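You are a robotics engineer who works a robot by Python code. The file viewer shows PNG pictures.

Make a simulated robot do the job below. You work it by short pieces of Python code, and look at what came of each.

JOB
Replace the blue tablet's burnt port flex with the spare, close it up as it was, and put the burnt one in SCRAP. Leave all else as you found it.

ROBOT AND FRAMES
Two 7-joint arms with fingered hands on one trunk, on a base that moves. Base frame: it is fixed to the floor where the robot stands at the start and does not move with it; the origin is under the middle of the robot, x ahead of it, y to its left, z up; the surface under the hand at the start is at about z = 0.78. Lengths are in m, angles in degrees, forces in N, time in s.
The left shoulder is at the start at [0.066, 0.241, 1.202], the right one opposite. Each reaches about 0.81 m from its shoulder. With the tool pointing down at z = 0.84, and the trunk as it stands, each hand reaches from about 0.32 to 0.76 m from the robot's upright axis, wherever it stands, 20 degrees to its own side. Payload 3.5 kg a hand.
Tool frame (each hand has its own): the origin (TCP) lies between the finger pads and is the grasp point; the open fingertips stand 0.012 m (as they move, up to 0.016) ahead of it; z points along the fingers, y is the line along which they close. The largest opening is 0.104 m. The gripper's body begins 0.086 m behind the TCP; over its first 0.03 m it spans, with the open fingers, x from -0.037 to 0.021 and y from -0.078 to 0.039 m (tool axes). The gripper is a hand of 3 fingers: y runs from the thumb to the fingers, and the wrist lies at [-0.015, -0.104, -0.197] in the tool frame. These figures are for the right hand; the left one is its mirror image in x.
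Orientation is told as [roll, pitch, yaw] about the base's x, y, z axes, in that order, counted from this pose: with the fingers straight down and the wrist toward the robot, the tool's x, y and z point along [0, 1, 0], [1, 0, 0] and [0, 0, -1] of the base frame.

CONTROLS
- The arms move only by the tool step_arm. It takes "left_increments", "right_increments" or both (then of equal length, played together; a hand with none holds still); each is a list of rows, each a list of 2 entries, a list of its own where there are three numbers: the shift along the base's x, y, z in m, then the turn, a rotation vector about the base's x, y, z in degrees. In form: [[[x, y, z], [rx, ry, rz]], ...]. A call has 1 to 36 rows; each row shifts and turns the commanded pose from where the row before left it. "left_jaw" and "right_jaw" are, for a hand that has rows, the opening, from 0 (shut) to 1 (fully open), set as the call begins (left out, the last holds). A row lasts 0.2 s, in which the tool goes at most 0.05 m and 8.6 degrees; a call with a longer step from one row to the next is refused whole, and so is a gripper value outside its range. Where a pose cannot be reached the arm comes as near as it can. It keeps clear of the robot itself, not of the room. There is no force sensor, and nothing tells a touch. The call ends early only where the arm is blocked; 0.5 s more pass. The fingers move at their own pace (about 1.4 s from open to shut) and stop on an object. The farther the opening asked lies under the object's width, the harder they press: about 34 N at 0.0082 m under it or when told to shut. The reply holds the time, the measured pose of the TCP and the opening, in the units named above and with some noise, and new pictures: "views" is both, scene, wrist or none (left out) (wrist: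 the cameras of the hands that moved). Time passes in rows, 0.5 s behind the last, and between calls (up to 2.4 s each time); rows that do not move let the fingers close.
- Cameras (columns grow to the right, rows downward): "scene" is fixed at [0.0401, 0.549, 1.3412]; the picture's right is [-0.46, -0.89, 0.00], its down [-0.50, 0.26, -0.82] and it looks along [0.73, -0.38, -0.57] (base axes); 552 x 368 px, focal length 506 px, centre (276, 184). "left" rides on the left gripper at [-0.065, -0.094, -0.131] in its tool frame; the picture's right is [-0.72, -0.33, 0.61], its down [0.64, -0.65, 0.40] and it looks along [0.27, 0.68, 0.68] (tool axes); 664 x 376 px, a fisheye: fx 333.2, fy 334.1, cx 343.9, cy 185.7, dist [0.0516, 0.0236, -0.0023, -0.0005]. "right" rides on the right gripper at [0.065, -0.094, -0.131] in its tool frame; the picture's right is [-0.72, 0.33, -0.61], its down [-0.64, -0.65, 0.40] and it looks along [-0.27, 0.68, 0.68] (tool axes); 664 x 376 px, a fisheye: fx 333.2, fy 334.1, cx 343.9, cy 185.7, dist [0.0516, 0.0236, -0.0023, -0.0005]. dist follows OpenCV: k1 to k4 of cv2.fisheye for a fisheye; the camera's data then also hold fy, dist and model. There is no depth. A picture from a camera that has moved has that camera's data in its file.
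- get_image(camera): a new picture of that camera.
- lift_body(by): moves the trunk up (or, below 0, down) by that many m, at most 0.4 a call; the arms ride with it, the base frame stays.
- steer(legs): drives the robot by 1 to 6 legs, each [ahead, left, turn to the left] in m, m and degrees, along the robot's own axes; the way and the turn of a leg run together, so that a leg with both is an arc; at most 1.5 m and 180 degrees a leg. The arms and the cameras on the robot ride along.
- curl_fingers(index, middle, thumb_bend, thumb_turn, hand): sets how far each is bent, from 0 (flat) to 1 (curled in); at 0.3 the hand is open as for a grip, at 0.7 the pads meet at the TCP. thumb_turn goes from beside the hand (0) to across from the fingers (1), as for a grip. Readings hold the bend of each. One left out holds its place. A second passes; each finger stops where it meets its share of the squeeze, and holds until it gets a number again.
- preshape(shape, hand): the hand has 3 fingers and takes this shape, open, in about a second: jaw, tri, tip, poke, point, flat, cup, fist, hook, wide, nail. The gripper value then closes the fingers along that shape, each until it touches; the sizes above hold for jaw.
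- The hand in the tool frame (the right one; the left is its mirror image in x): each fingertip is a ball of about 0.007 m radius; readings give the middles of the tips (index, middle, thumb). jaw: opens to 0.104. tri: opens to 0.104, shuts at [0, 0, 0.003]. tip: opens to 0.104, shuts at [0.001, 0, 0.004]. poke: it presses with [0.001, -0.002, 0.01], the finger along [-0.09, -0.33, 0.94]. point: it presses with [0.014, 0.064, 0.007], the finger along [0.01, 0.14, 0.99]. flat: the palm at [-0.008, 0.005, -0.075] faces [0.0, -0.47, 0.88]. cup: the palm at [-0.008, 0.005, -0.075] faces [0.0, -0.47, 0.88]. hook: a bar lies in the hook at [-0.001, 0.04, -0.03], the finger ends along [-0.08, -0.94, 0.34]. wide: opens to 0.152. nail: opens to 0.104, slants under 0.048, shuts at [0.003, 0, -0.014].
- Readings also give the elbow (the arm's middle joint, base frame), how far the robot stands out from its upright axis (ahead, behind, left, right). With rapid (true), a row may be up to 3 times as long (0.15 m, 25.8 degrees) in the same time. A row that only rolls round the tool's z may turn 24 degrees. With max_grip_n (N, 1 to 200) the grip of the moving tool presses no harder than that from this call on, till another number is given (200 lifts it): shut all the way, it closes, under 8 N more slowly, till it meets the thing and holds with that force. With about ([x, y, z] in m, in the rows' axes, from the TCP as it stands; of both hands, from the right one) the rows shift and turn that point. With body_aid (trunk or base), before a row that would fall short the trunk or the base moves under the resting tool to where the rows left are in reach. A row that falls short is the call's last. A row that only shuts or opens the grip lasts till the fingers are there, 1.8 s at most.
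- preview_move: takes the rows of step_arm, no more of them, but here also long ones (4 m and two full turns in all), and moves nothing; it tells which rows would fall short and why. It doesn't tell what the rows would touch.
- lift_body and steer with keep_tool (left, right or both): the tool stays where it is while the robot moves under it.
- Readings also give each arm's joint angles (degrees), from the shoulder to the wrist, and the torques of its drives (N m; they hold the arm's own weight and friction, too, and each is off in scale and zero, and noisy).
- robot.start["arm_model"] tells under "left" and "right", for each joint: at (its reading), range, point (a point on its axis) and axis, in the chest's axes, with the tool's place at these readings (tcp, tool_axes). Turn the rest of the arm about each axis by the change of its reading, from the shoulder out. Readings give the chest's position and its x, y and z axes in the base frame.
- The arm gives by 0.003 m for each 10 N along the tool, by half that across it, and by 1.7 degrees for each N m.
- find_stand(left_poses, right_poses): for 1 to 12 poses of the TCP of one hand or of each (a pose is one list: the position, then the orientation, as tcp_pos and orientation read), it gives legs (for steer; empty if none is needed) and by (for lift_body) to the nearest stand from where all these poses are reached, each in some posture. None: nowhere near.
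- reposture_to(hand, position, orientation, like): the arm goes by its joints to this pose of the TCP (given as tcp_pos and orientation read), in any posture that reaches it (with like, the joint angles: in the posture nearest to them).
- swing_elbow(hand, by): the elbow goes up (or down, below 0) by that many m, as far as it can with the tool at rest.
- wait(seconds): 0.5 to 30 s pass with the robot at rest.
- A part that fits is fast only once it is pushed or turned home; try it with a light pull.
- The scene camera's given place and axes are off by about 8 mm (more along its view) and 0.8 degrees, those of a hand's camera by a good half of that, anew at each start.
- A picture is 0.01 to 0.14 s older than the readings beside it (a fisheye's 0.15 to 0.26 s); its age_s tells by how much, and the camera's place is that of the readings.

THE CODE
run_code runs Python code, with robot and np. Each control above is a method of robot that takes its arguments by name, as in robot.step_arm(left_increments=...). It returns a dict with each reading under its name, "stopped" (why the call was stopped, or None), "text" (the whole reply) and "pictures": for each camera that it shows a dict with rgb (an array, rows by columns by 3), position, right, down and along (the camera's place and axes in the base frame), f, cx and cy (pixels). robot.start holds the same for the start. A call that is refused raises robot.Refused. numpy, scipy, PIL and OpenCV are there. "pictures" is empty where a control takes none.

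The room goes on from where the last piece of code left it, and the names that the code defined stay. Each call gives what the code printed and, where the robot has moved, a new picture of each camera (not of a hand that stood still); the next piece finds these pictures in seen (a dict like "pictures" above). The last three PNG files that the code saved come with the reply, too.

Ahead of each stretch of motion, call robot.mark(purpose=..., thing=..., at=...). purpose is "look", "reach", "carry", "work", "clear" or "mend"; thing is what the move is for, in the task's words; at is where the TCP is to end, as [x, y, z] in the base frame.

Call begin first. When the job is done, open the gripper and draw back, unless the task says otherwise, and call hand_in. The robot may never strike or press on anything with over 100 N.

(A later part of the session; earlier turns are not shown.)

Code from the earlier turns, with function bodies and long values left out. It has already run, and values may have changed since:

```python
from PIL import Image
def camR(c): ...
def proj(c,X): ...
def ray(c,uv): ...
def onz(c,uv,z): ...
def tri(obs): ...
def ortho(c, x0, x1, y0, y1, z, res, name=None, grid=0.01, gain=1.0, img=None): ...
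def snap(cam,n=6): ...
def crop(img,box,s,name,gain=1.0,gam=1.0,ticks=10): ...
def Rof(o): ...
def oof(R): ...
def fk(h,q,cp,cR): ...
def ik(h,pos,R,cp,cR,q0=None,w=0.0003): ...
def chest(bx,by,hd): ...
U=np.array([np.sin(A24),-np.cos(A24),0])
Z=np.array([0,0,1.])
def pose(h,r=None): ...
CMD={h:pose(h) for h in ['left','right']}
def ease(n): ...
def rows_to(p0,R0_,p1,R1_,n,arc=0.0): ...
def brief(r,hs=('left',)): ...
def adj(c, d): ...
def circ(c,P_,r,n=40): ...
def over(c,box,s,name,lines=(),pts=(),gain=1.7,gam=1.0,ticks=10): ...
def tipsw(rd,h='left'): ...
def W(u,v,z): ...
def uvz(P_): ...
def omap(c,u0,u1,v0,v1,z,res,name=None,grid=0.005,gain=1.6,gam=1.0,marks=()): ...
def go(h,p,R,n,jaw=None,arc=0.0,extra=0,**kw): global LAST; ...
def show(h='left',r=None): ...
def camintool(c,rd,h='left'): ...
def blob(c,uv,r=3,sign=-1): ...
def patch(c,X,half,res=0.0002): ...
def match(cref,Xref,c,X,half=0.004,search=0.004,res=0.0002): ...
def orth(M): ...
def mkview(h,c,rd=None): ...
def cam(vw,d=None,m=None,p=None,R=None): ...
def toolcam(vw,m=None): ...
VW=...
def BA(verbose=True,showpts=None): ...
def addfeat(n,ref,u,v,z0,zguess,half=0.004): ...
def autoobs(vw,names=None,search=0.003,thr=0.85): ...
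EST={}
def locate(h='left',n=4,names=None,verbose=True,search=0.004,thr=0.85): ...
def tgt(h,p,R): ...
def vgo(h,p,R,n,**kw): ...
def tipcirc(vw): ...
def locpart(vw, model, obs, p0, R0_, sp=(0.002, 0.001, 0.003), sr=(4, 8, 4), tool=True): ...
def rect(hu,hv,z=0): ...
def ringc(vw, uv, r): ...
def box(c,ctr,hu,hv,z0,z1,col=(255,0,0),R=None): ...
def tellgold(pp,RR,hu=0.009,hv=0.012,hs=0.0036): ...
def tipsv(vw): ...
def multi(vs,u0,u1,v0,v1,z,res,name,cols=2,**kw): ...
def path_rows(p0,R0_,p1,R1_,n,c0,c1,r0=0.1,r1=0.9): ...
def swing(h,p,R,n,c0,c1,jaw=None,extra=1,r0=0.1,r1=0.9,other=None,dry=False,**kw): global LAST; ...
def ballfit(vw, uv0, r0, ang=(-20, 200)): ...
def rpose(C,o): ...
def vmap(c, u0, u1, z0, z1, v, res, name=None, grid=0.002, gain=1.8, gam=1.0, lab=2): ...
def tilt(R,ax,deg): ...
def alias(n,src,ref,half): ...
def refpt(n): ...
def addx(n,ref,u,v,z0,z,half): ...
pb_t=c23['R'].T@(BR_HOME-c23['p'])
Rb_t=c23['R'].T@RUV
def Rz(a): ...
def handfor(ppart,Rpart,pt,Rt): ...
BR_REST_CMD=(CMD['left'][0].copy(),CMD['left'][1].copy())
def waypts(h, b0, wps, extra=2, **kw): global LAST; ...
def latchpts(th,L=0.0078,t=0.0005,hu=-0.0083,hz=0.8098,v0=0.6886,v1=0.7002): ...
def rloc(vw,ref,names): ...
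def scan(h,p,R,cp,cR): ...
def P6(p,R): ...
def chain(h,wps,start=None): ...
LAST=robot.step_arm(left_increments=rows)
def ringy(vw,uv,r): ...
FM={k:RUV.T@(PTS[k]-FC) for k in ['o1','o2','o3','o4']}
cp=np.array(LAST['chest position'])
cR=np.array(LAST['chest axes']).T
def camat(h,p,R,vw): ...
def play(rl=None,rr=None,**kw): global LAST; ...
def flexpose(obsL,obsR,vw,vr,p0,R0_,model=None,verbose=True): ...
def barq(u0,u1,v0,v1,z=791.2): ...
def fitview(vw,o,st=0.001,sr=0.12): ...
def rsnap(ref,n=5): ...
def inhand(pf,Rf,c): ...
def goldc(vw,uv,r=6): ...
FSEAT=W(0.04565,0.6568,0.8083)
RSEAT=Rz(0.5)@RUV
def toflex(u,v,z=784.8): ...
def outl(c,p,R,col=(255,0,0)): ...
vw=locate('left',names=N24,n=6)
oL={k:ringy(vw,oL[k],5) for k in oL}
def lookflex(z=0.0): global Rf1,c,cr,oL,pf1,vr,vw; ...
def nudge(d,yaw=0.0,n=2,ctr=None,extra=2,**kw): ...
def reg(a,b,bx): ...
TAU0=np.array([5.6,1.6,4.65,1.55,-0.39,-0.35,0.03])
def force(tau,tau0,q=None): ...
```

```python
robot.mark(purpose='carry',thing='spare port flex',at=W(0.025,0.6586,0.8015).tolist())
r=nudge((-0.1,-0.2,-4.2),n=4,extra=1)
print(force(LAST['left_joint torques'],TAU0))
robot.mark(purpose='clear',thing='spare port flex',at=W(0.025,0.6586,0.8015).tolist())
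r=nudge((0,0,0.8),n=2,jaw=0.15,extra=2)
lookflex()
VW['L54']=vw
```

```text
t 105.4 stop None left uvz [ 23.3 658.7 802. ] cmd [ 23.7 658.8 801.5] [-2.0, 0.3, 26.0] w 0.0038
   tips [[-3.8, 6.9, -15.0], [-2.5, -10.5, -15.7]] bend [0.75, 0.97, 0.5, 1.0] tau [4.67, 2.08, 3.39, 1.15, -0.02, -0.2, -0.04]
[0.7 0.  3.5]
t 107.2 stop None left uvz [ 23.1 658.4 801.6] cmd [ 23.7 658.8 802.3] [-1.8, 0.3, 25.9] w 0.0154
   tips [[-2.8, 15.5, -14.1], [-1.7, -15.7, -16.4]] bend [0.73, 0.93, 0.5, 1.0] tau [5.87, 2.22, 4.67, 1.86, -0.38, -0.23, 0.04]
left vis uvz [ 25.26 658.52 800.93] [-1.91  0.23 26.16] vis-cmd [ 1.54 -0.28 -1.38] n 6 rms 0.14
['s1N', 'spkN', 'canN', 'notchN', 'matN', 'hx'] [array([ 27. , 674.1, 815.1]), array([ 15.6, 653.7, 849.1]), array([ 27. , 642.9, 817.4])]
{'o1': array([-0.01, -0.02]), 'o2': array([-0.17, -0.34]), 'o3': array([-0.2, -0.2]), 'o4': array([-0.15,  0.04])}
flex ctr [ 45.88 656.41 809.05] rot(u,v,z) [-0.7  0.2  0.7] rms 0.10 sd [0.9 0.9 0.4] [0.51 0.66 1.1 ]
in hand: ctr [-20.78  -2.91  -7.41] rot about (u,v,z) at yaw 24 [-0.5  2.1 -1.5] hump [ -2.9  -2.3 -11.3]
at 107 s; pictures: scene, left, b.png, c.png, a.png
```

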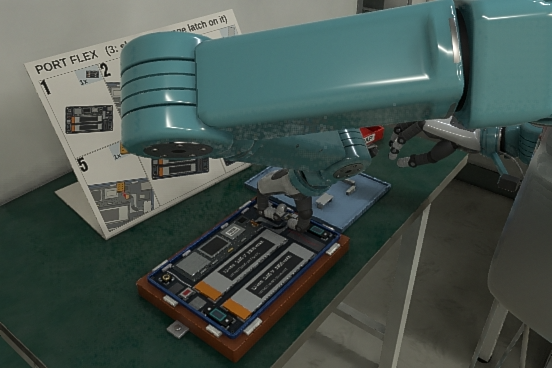

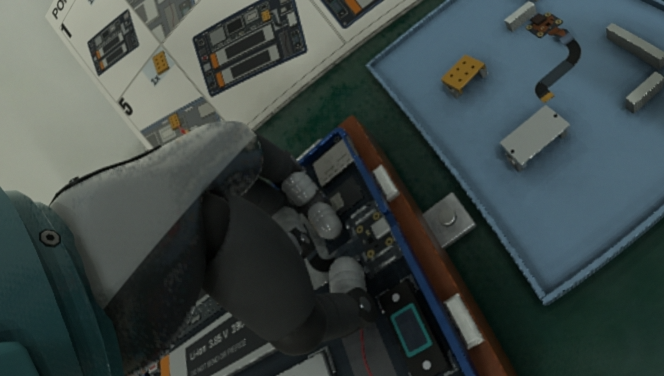

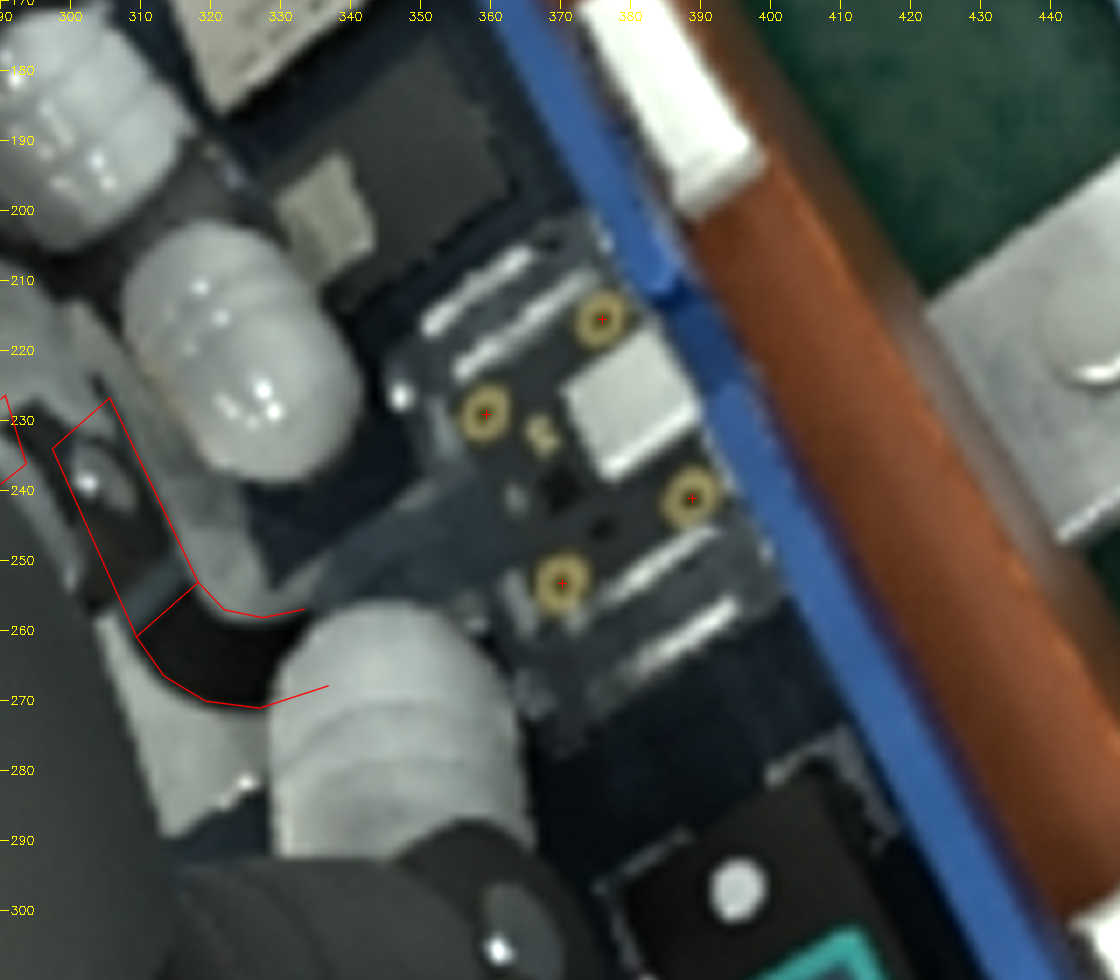

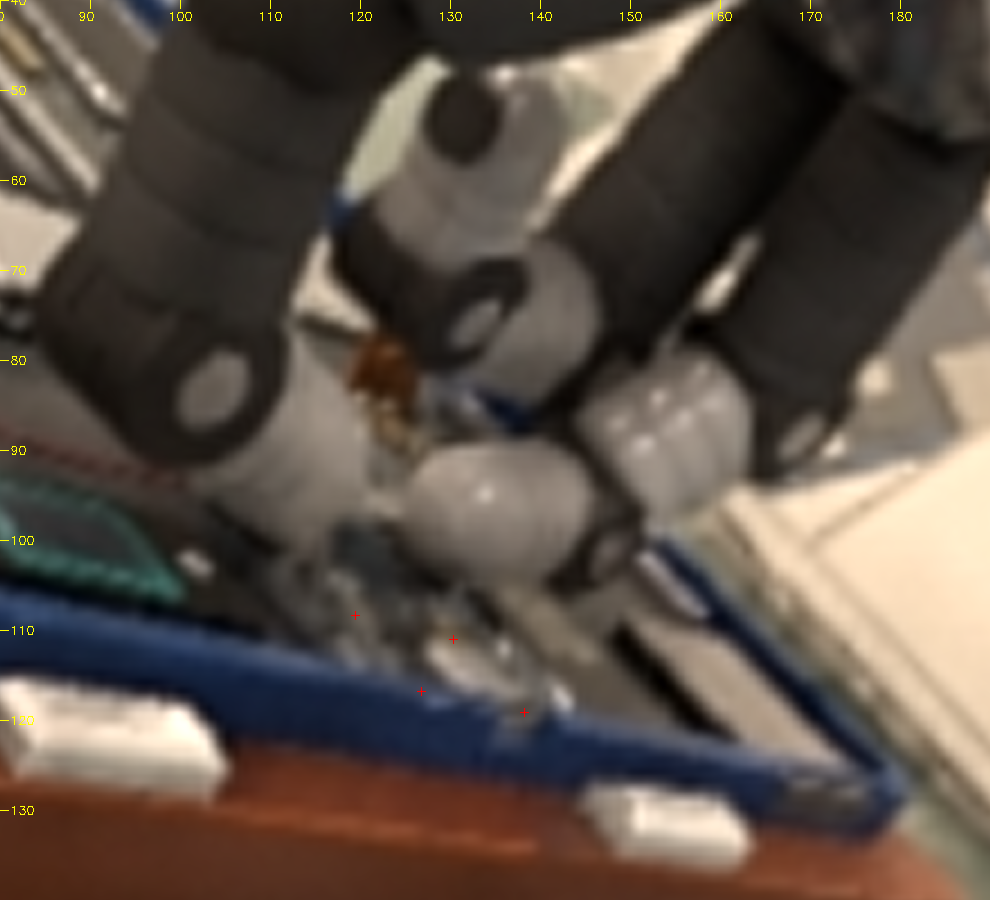

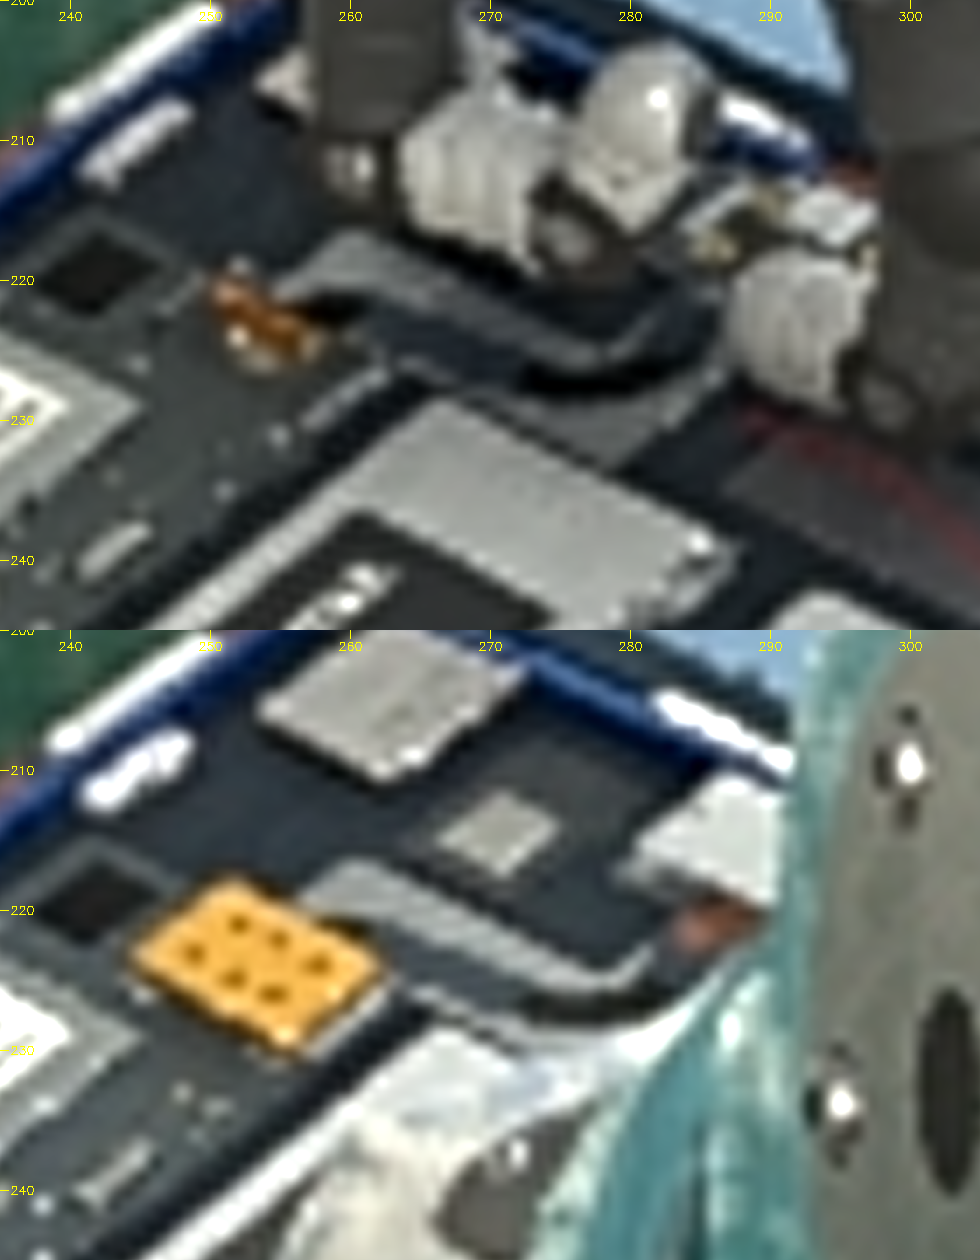

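```python
tipI=np.array([-0.0026,0.0155,-0.0138])
RLa=Rof([-1,0,25])
ballS=W(-0.0205,0.6944,0.8200)
pL=ballS-RLa@tipI
p2,R2_=tgt('left',pL,RLa)
swing('left',p2,R2_,11,Z*0.026,Z*0.018,dry=True)
c28=cam(VW['L28']); omap(c28,-0.035,0.02,0.67,0.72,0.8095,0.00006,'a.png',gain=1.8)
```

```text
left_increments [[23, 659, 806], [22, 660, 810], [18, 661, 815], [12, 664, 819], [4, 667, 821], [-5, 671, 821], [-13, 674, 820], [-19, 677, 817], [-22, 678, 813], [-24, 679, 810], [-24, 679, 808], [-24, 679, 808]]
max 0.009649428795245272 0.19862891333773414
every row is in reach
left fingertips at the last pose, as now bent (base frame): [[0.625, 0.302, 0.821], [0.603, 0.305, 0.854], [0.598, 0.29, 0.822]]
at 107 s; pictures: scene, a.png
```

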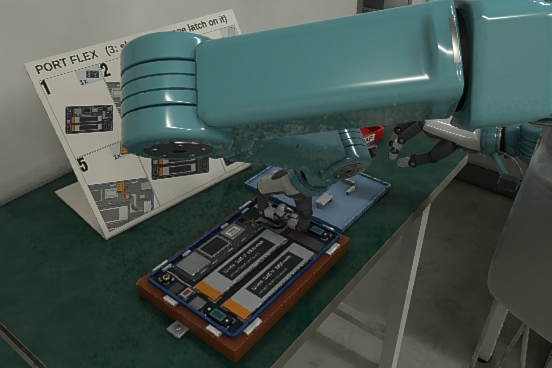

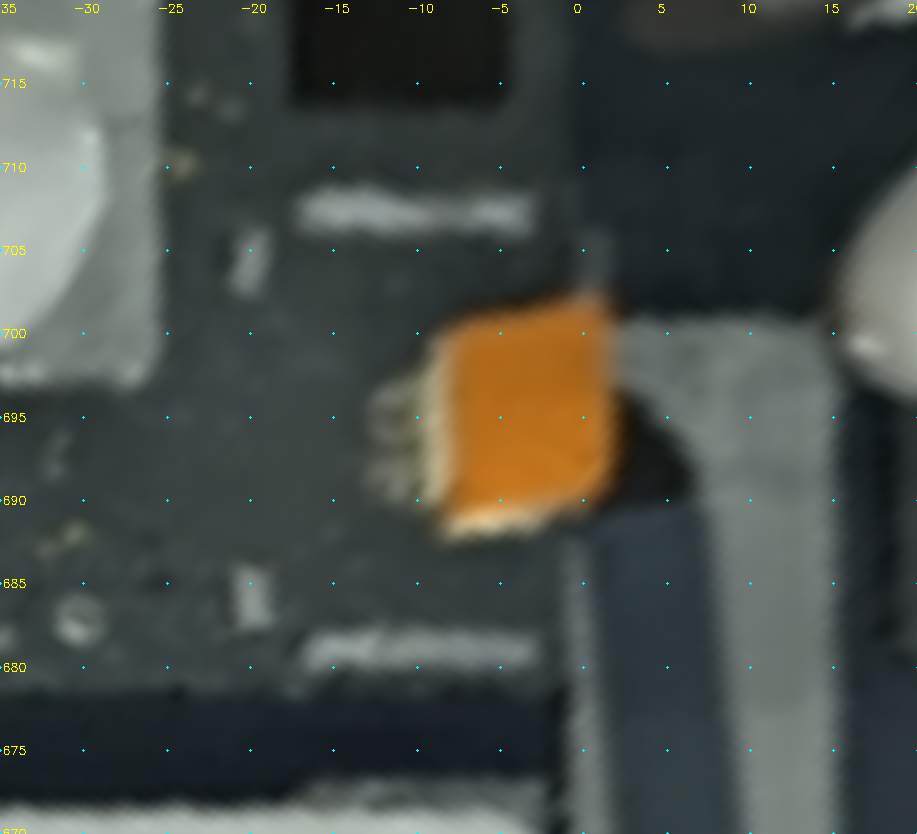

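```python
robot.mark(purpose='reach',thing='orange latch',at=pL.tolist())
r=swing('left',p2,R2_,11,Z*0.026,Z*0.018,extra=2)
N24b=['chipN','s1N','s2N','spkN','canN','notchN','matN','hx']
vw=locate('left',names=N24b,n=6); c=cam(vw); print(list(vw['obs']),tipsv(vw)); VW['L55']=vw
vr=rsnap('R39',6); cr=cam(vr)
over(c,(300,180,450,300),7,'b.png',gain=2.0,lines=outl(c,FSEAT,RSEAT)+[(proj(c,latchpts(97)),(0,255,0))]+tipcirc(vw),pts=[(proj(c,FSEAT+RSEAT@FM[k])[0],(255,0,0)) for k in oL])
over(c,(325,200,375,250),18,'a.png',gain=2.2)
over(cr,(80,40,190,140),9,'c.png',gain=1.6);
```

```text
t 109.9 stop None left uvz [-24.2 679.2 804.9] cmd [-24.1 679.1 807.5] [-1.3, 0.2, 25.1] w 0.0154
   tips [[-2.8, 15.5, -14.1], [-1.7, -15.7, -16.4]] bend [0.73, 0.93, 0.5, 1.0] tau [5.47, 1.27, 4.82, 1.66, -0.38, -0.24, 0.01]
left vis uvz [-22.56 678.78 805.12] [-1.32  0.2  25.3 ] vis-cmd [ 1.57 -0.37 -2.42] n 6 rms 0.18
['chipN', 's1N', 's2N', 'spkN', 'canN', 'hx'] [array([-20.4, 694.4, 819.2]), array([-31.8, 674.1, 853.3]), array([-20.9, 663.2, 821.6])]
at 110 s; pictures: scene, left, b.png, a.png, c.png
```

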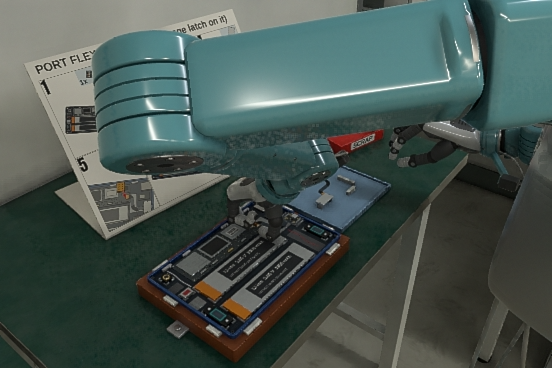

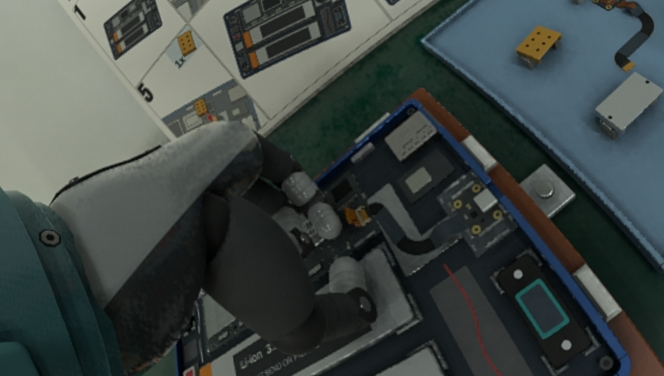

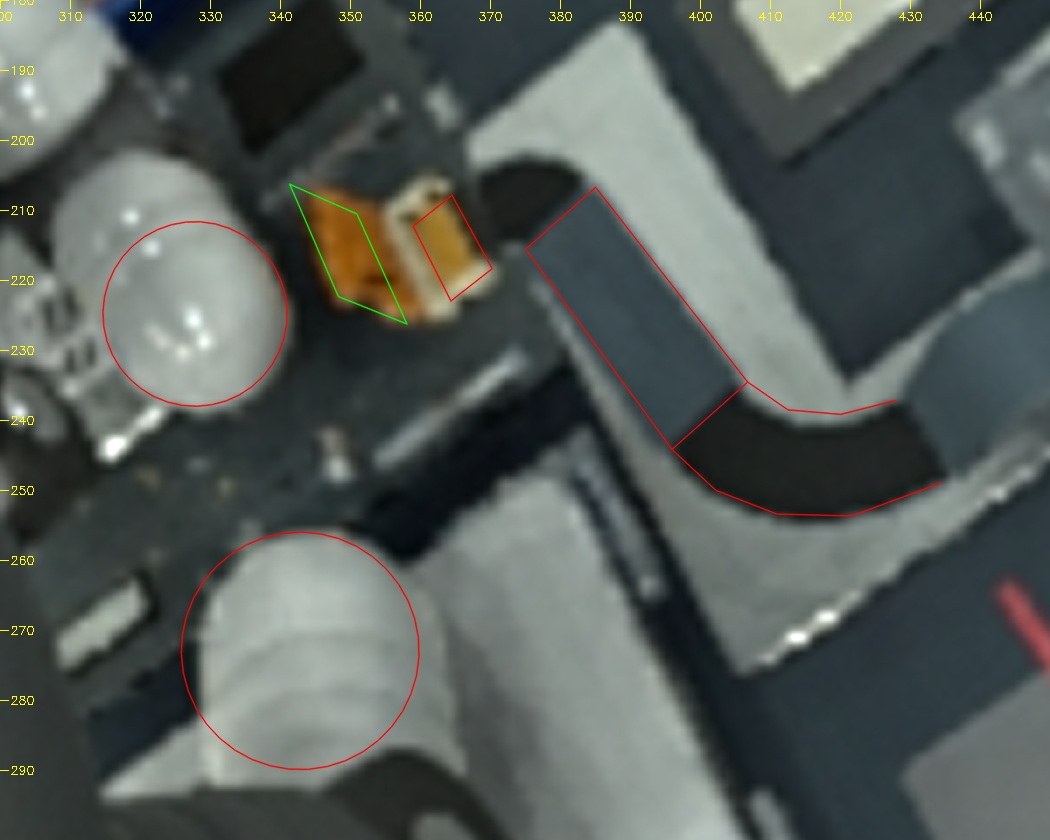

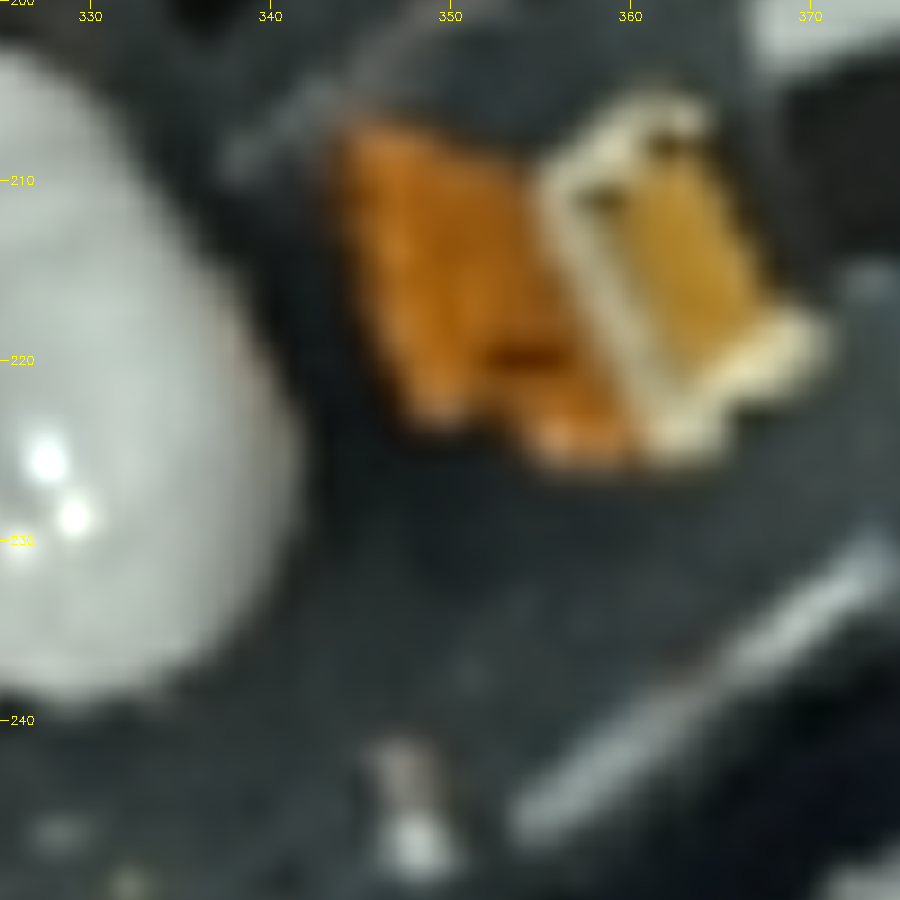

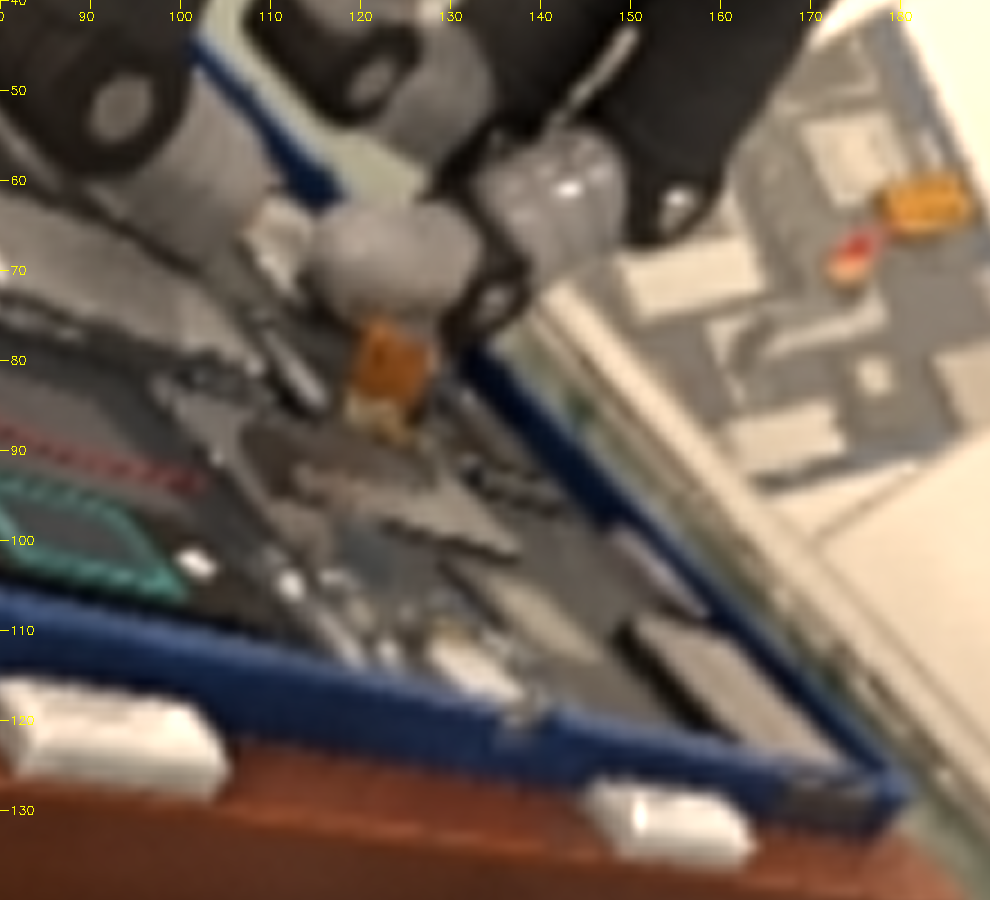

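```python
robot.mark(purpose='work',thing='orange latch',at=(EST['left'][0]+W(0.018,0,-0.003)).tolist())
waypts('left',(-20.4,694.4,819.2),[(-17.5,694.4,819.6),(-14.2,694.4,819.8),(-11,694.4,819.7),(-8,694.4,819.3),(-5.5,694.4,818.8),(-3.6,694.4,818.1),(-2.6,694.4,817.2)],extra=2)
vw=locate('left',names=N24b,n=6); c=cam(vw); print(list(vw['obs']),tipsv(vw)); VW['L56']=vw
print(force(vw['rd']['left_joint torques'],TAU0))
vr=rsnap('R39',6); cr=cam(vr)
over(c,(300,180,450,300),7,'b.png',gain=2.0,lines=outl(c,FSEAT,RSEAT)+[(proj(c,latchpts(0)),(0,255,0))]+tipcirc(vw),pts=[(proj(c,FSEAT+RSEAT@FM[k])[0],(255,0,0)) for k in oL])
over(cr,(95,55,155,115),15,'c.png',gain=1.6);
sc=snap('scene',4); crop(sc['rgb'],(235,195,305,245),14,'a.png',gain=1.8);
```

```text
t 111.8 stop None left uvz [ -8.5 679.2 803.9] cmd [ -6.3 679.1 805.5] [-1.2, 0.2, 24.7] w 0.0154
   tips [[-2.8, 15.5, -14.1], [-1.7, -15.7, -16.4]] bend [0.73, 0.93, 0.5, 1.0] tau [6.06, 0.83, 5.93, 1.96, -0.64, 0.55, 0.06]
left vis uvz [ -7.22 679.21 803.94] [-1.36  0.24 25.26] vis-cmd [-0.89  0.06 -1.59] n 5 rms 0.37
['chipN', 's1N', 'spkN', 'canN', 'hx'] [array([ -5.1, 694.8, 818. ]), array([-16.5, 674.6, 852.2]), array([ -5.6, 663.6, 820.4])]
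[-2.8 -0.6 -0.1]
at 112 s; pictures: scene, left, b.png, c.png, a.png
```

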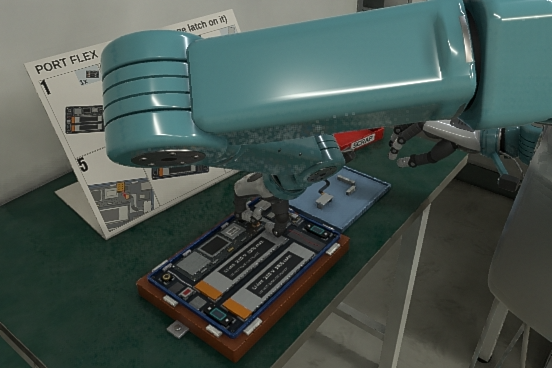

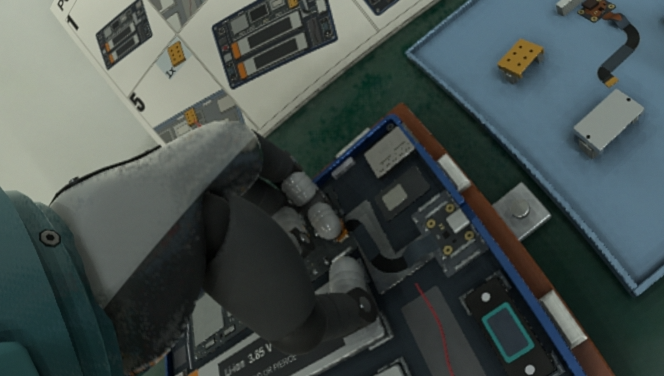

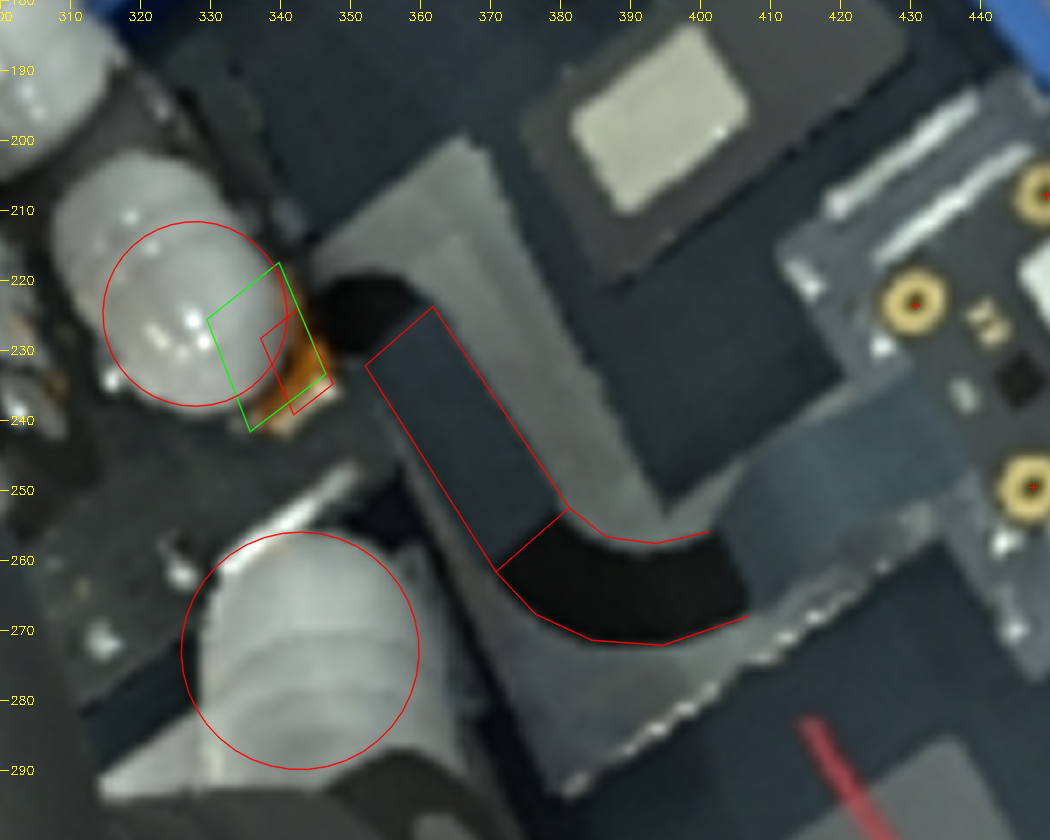

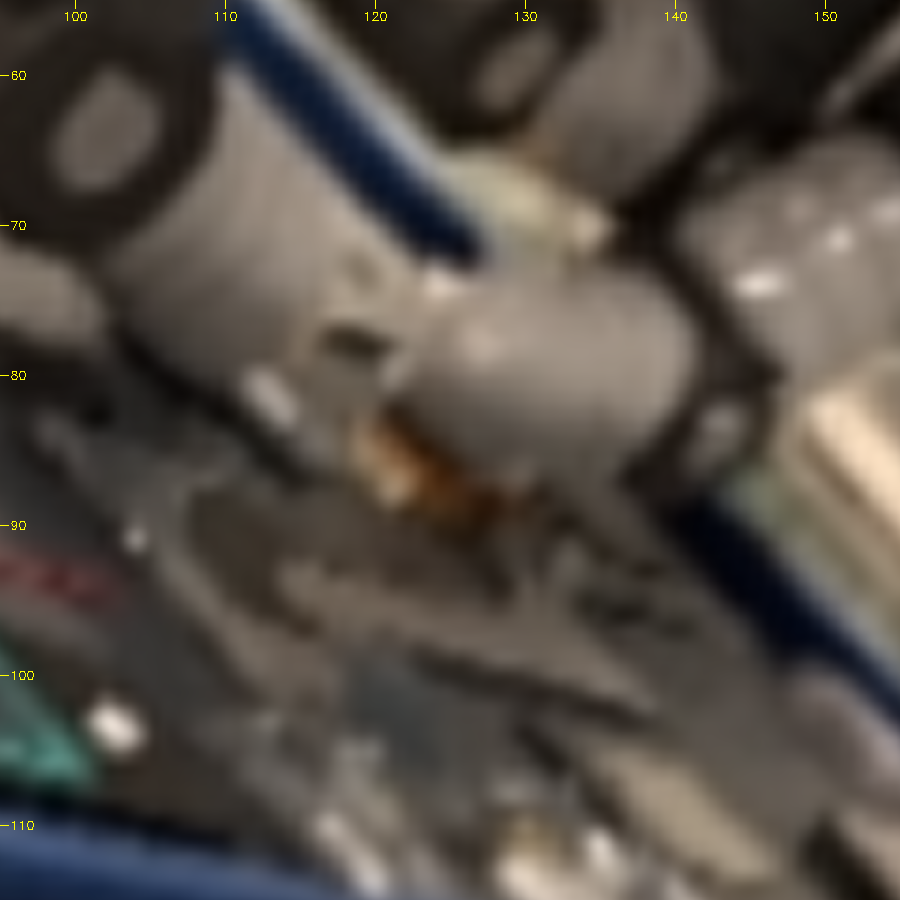

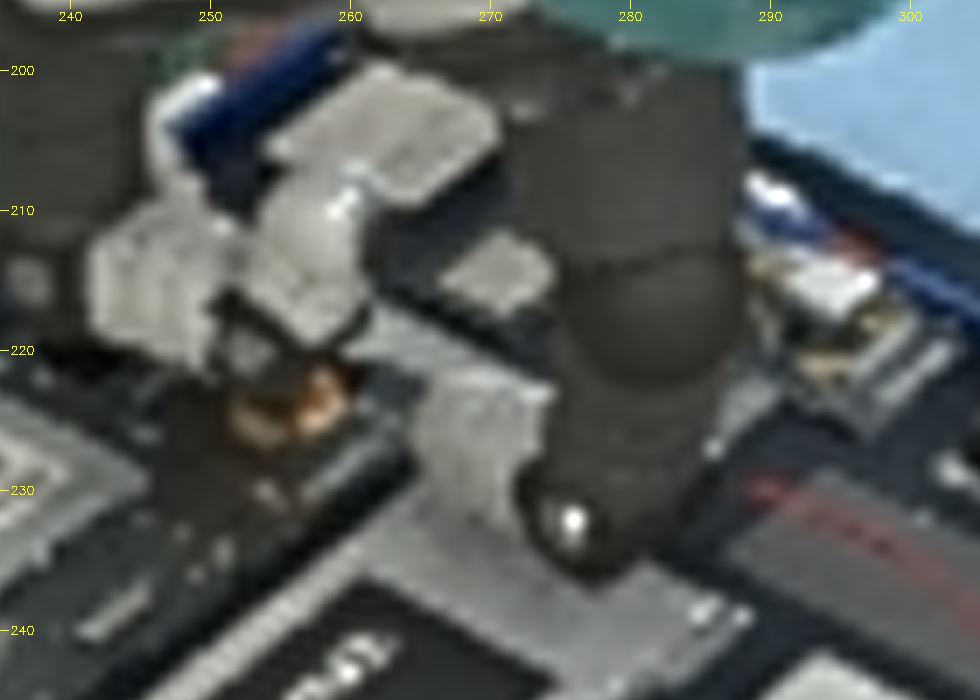

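```python
robot.mark(purpose='work',thing='orange latch',at=(EST['left'][0]+W(0.002,0,-0.002)).tolist())
waypts('left',(0,0,0),[(1.0,-0.1,-0.8),(1.4,-0.2,-2.2),(1.4,-0.2,-3.8),(1.4,-0.2,-5.2)],extra=2)
vw=locate('left',names=N24b,n=6); c=cam(vw); print(list(vw['obs']),tipsv(vw)); VW['L57']=vw
print(force(vw['rd']['left_joint torques'],TAU0))
vr=rsnap('R39',6); cr=cam(vr)
over(c,(300,180,450,300),7,'b.png',gain=2.0,lines=outl(c,FSEAT,RSEAT)+[(proj(c,latchpts(0)),(0,255,0))]+tipcirc(vw),pts=[(proj(c,FSEAT+RSEAT@FM[k])[0],(255,0,0)) for k in oL])
over(cr,(95,55,155,115),15,'c.png',gain=1.6);
```

```text
t 113.4 stop None left uvz [ -6.8 679.  802.4] cmd [ -4.9 678.9 800.3] [-1.3, -0.2, 25.2] w 0.0168
   tips [[-2.8, 15.5, -14.1], [-2.4, -16.1, -16.2]] bend [0.73, 0.93, 0.5, 1.0] tau [4.08, -1.11, 4.0, 2.39, -0.11, 2.11, 0.07]
left vis uvz [ -6.91 679.34 802.38] [-1.43 -0.22 25.34] vis-cmd [-1.98  0.4   2.04] n 5 rms 0.33
['chipN', 's1N', 'spkN', 'canN', 'hx'] [array([ -4.8, 694.8, 816.6]), array([-16.2, 674.3, 850.5]), array([ -4.5, 663.2, 818.6])]
[-7.6 -1.  10.4]
at 113 s; pictures: scene, b.png, c.png
```

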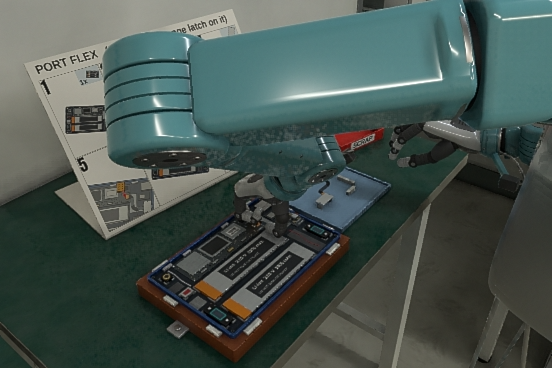

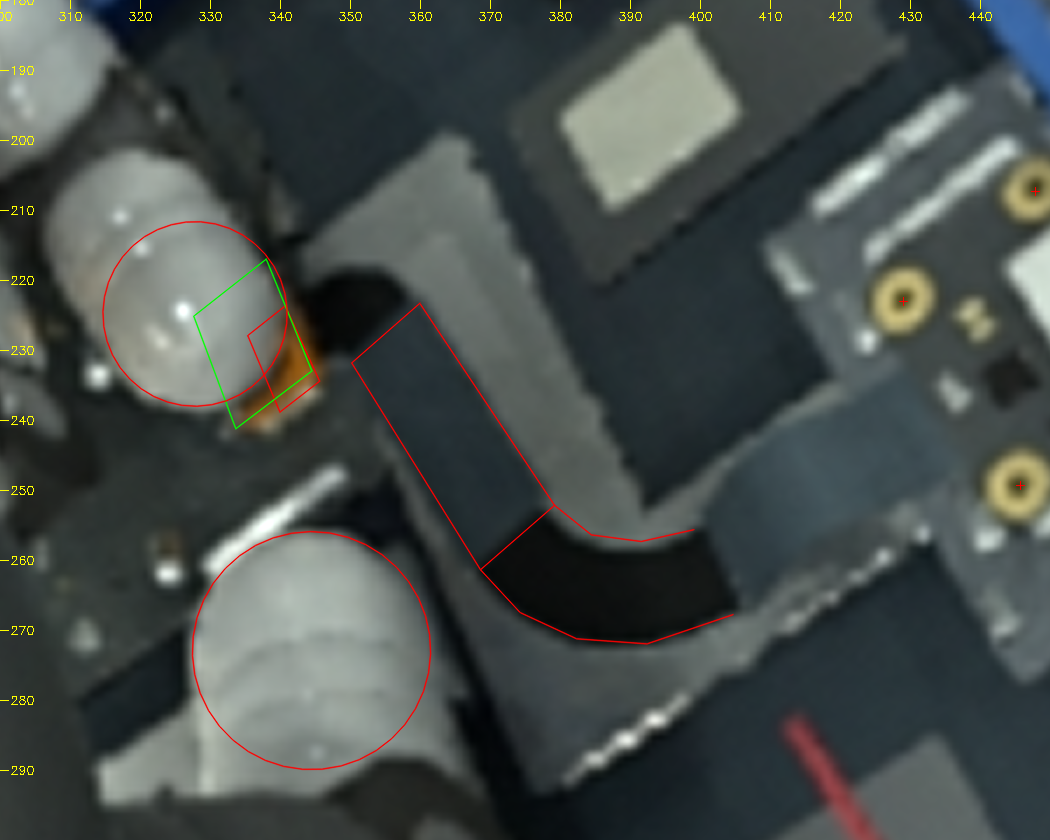

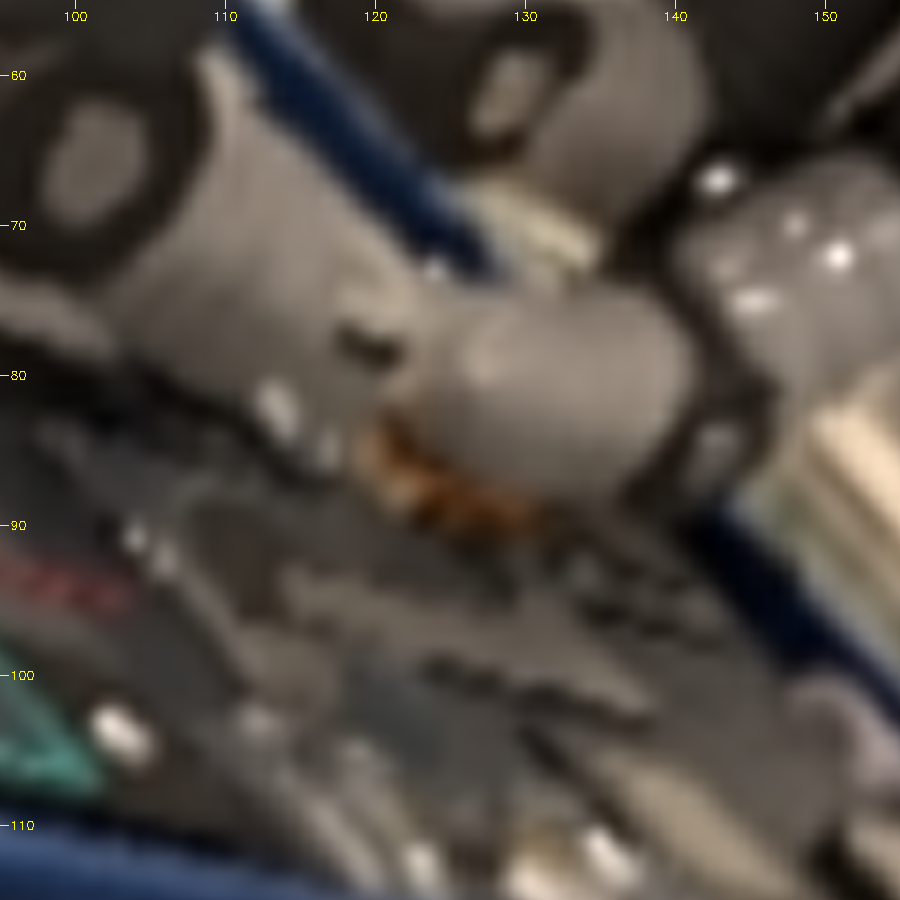

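```python
print(type(BR_REST_CMD),(uvz(BR_REST_CMD[0])*1000).round(1),oof(BR_REST_CMD[1]),pb_t,Rb_t)
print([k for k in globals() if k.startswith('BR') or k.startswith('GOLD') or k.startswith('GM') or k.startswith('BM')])
for k,v_ in VW.items(): 
    cc=cam(v_); print(k,(uvz(cc['p'])*1000).round(0),oof(cc['R']).round(0),end=' | ')
print()
pBh=BR_REST_CMD[0]+Z*0.010; RBh=BR_REST_CMD[1]
p0_,R0_=CMD['left']
pUp=p0_+W(-0.001,0,0.022)
rows1=rows_to(p0_,R0_,pUp,R0_,4)
rows2=path_rows(pUp,R0_,pBh,RBh,18,Z*0.025+U*0.02,Z*0.05,0.0,0.85)
print(robot.preview_move(left_increments=rows1+rows2)['text'])
print([(uvz(q)*1000).round().astype(int).tolist() for q in pUp+np.cumsum([r_[0] for r_ in rows2],0)],max(np.linalg.norm(r_[1]) for r_ in rows2))
```

```text
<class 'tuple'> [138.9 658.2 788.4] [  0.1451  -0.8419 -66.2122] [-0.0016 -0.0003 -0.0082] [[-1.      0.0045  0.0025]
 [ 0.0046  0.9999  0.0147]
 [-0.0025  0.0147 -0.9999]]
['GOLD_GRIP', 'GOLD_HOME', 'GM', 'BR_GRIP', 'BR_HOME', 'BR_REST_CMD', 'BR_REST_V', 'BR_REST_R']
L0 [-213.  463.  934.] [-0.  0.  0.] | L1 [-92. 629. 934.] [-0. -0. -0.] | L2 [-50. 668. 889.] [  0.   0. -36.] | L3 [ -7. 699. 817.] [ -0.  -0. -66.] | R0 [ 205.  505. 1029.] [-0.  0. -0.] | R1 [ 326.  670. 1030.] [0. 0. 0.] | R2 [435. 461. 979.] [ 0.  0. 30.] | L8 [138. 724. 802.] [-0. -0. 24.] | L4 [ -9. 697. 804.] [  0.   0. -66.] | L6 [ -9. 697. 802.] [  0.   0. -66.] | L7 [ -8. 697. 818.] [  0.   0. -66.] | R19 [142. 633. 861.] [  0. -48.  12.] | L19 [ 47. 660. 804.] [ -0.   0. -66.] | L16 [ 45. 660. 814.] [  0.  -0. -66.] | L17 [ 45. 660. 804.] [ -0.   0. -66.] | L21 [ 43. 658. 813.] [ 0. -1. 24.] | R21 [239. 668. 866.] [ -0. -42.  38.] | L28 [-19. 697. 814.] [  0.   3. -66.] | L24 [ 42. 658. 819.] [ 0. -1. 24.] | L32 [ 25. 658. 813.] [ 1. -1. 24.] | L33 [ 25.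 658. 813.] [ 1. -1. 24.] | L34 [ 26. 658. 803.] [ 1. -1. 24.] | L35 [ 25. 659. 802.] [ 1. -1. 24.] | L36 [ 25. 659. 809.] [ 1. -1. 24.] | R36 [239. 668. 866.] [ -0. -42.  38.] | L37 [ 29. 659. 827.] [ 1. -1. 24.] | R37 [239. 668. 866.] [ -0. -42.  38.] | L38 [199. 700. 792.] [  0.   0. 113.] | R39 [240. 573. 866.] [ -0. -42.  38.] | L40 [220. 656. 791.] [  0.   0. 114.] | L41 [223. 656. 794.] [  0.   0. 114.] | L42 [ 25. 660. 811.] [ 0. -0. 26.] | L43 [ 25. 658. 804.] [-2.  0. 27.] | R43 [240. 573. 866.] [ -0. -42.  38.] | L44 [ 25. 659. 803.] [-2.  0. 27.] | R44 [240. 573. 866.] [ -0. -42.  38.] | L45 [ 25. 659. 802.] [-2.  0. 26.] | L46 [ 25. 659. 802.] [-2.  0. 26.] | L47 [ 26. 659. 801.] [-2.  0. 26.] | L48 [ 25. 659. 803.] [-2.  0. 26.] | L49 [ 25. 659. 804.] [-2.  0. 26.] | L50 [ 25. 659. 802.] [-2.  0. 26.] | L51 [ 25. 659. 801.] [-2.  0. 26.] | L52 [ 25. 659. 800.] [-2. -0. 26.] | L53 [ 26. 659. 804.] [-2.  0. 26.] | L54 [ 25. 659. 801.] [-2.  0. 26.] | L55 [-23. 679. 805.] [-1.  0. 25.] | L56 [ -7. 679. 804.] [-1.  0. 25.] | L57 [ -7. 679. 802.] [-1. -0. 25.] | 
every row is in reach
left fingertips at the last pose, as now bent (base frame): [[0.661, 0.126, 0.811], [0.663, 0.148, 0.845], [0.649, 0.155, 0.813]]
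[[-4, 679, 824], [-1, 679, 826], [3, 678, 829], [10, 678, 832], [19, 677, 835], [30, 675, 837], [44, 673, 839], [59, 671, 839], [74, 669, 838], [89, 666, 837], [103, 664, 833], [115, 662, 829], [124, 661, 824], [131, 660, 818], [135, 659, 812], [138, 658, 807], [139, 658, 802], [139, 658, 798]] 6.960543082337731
at 113 s; pictures: scene
```

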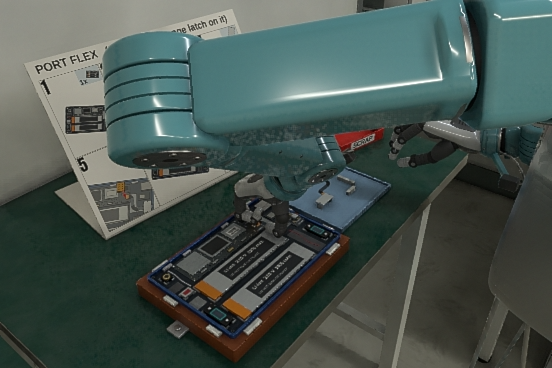

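```python
robot.mark(purpose='clear',thing='orange latch',at=(EST['left'][0]+W(-0.002,0,0.018)).tolist())
waypts('left',(0,0,0),[(-2.2,0.2,3.5),(-3,0.2,8.5),(-3,0.2,14.5),(-3,0.2,19),(-3,0.2,21)],extra=1)
vw=locate('left',names=N24b,n=8); c=cam(vw); print(list(vw['obs']),tipsv(vw)); VW['L58']=vw
vr=rsnap('R39',6); cr=cam(vr)
over(c,(310,190,460,310),7,'b.png',gain=2.0,lines=outl(c,FSEAT,RSEAT)+[(proj(c,latchpts(0)),(0,255,0))],pts=[(proj(c,FSEAT+RSEAT@FM[k])[0],(255,0,0)) for k in oL])
A=[omap(cam(VW[k]),-0.022,0.012,0.676,0.712,0.8103,0.00007,None,gain=1.9) for k in ('L58','L7')]
Image.fromarray(np.hstack(A)).save('a.png')
over(cr,(95,55,155,115),15,'c.png',gain=1.6);
```

```text
t 114.7 stop None left uvz [ -6.9 679.2 820.5] cmd [ -7.9 679.1 821.3] [-1.2, 0.1, 24.8] w 0.016
   tips [[-3.7, 14.4, -12.6], [-1.9, -16.0, -14.9]] bend [0.73, 0.93, 0.5, 1.0] tau [5.55, 1.63, 5.16, 1.47, -0.37, -0.26, 0.03]
left vis uvz [ -6.98 678.47 818.63] [-1.57  0.9  25.1 ] vis-cmd [ 0.95 -0.68 -2.71] n 6 rms 0.33
['chipN', 's1N', 'spkN', 'canN', 'matN', 'hx'] [array([ -3.9, 693.1, 831.1]), array([-16.4, 674.4, 866.8]), array([ -5.2, 662.7, 833.8])]
at 115 s; pictures: scene, left, b.png, a.png, c.png
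```

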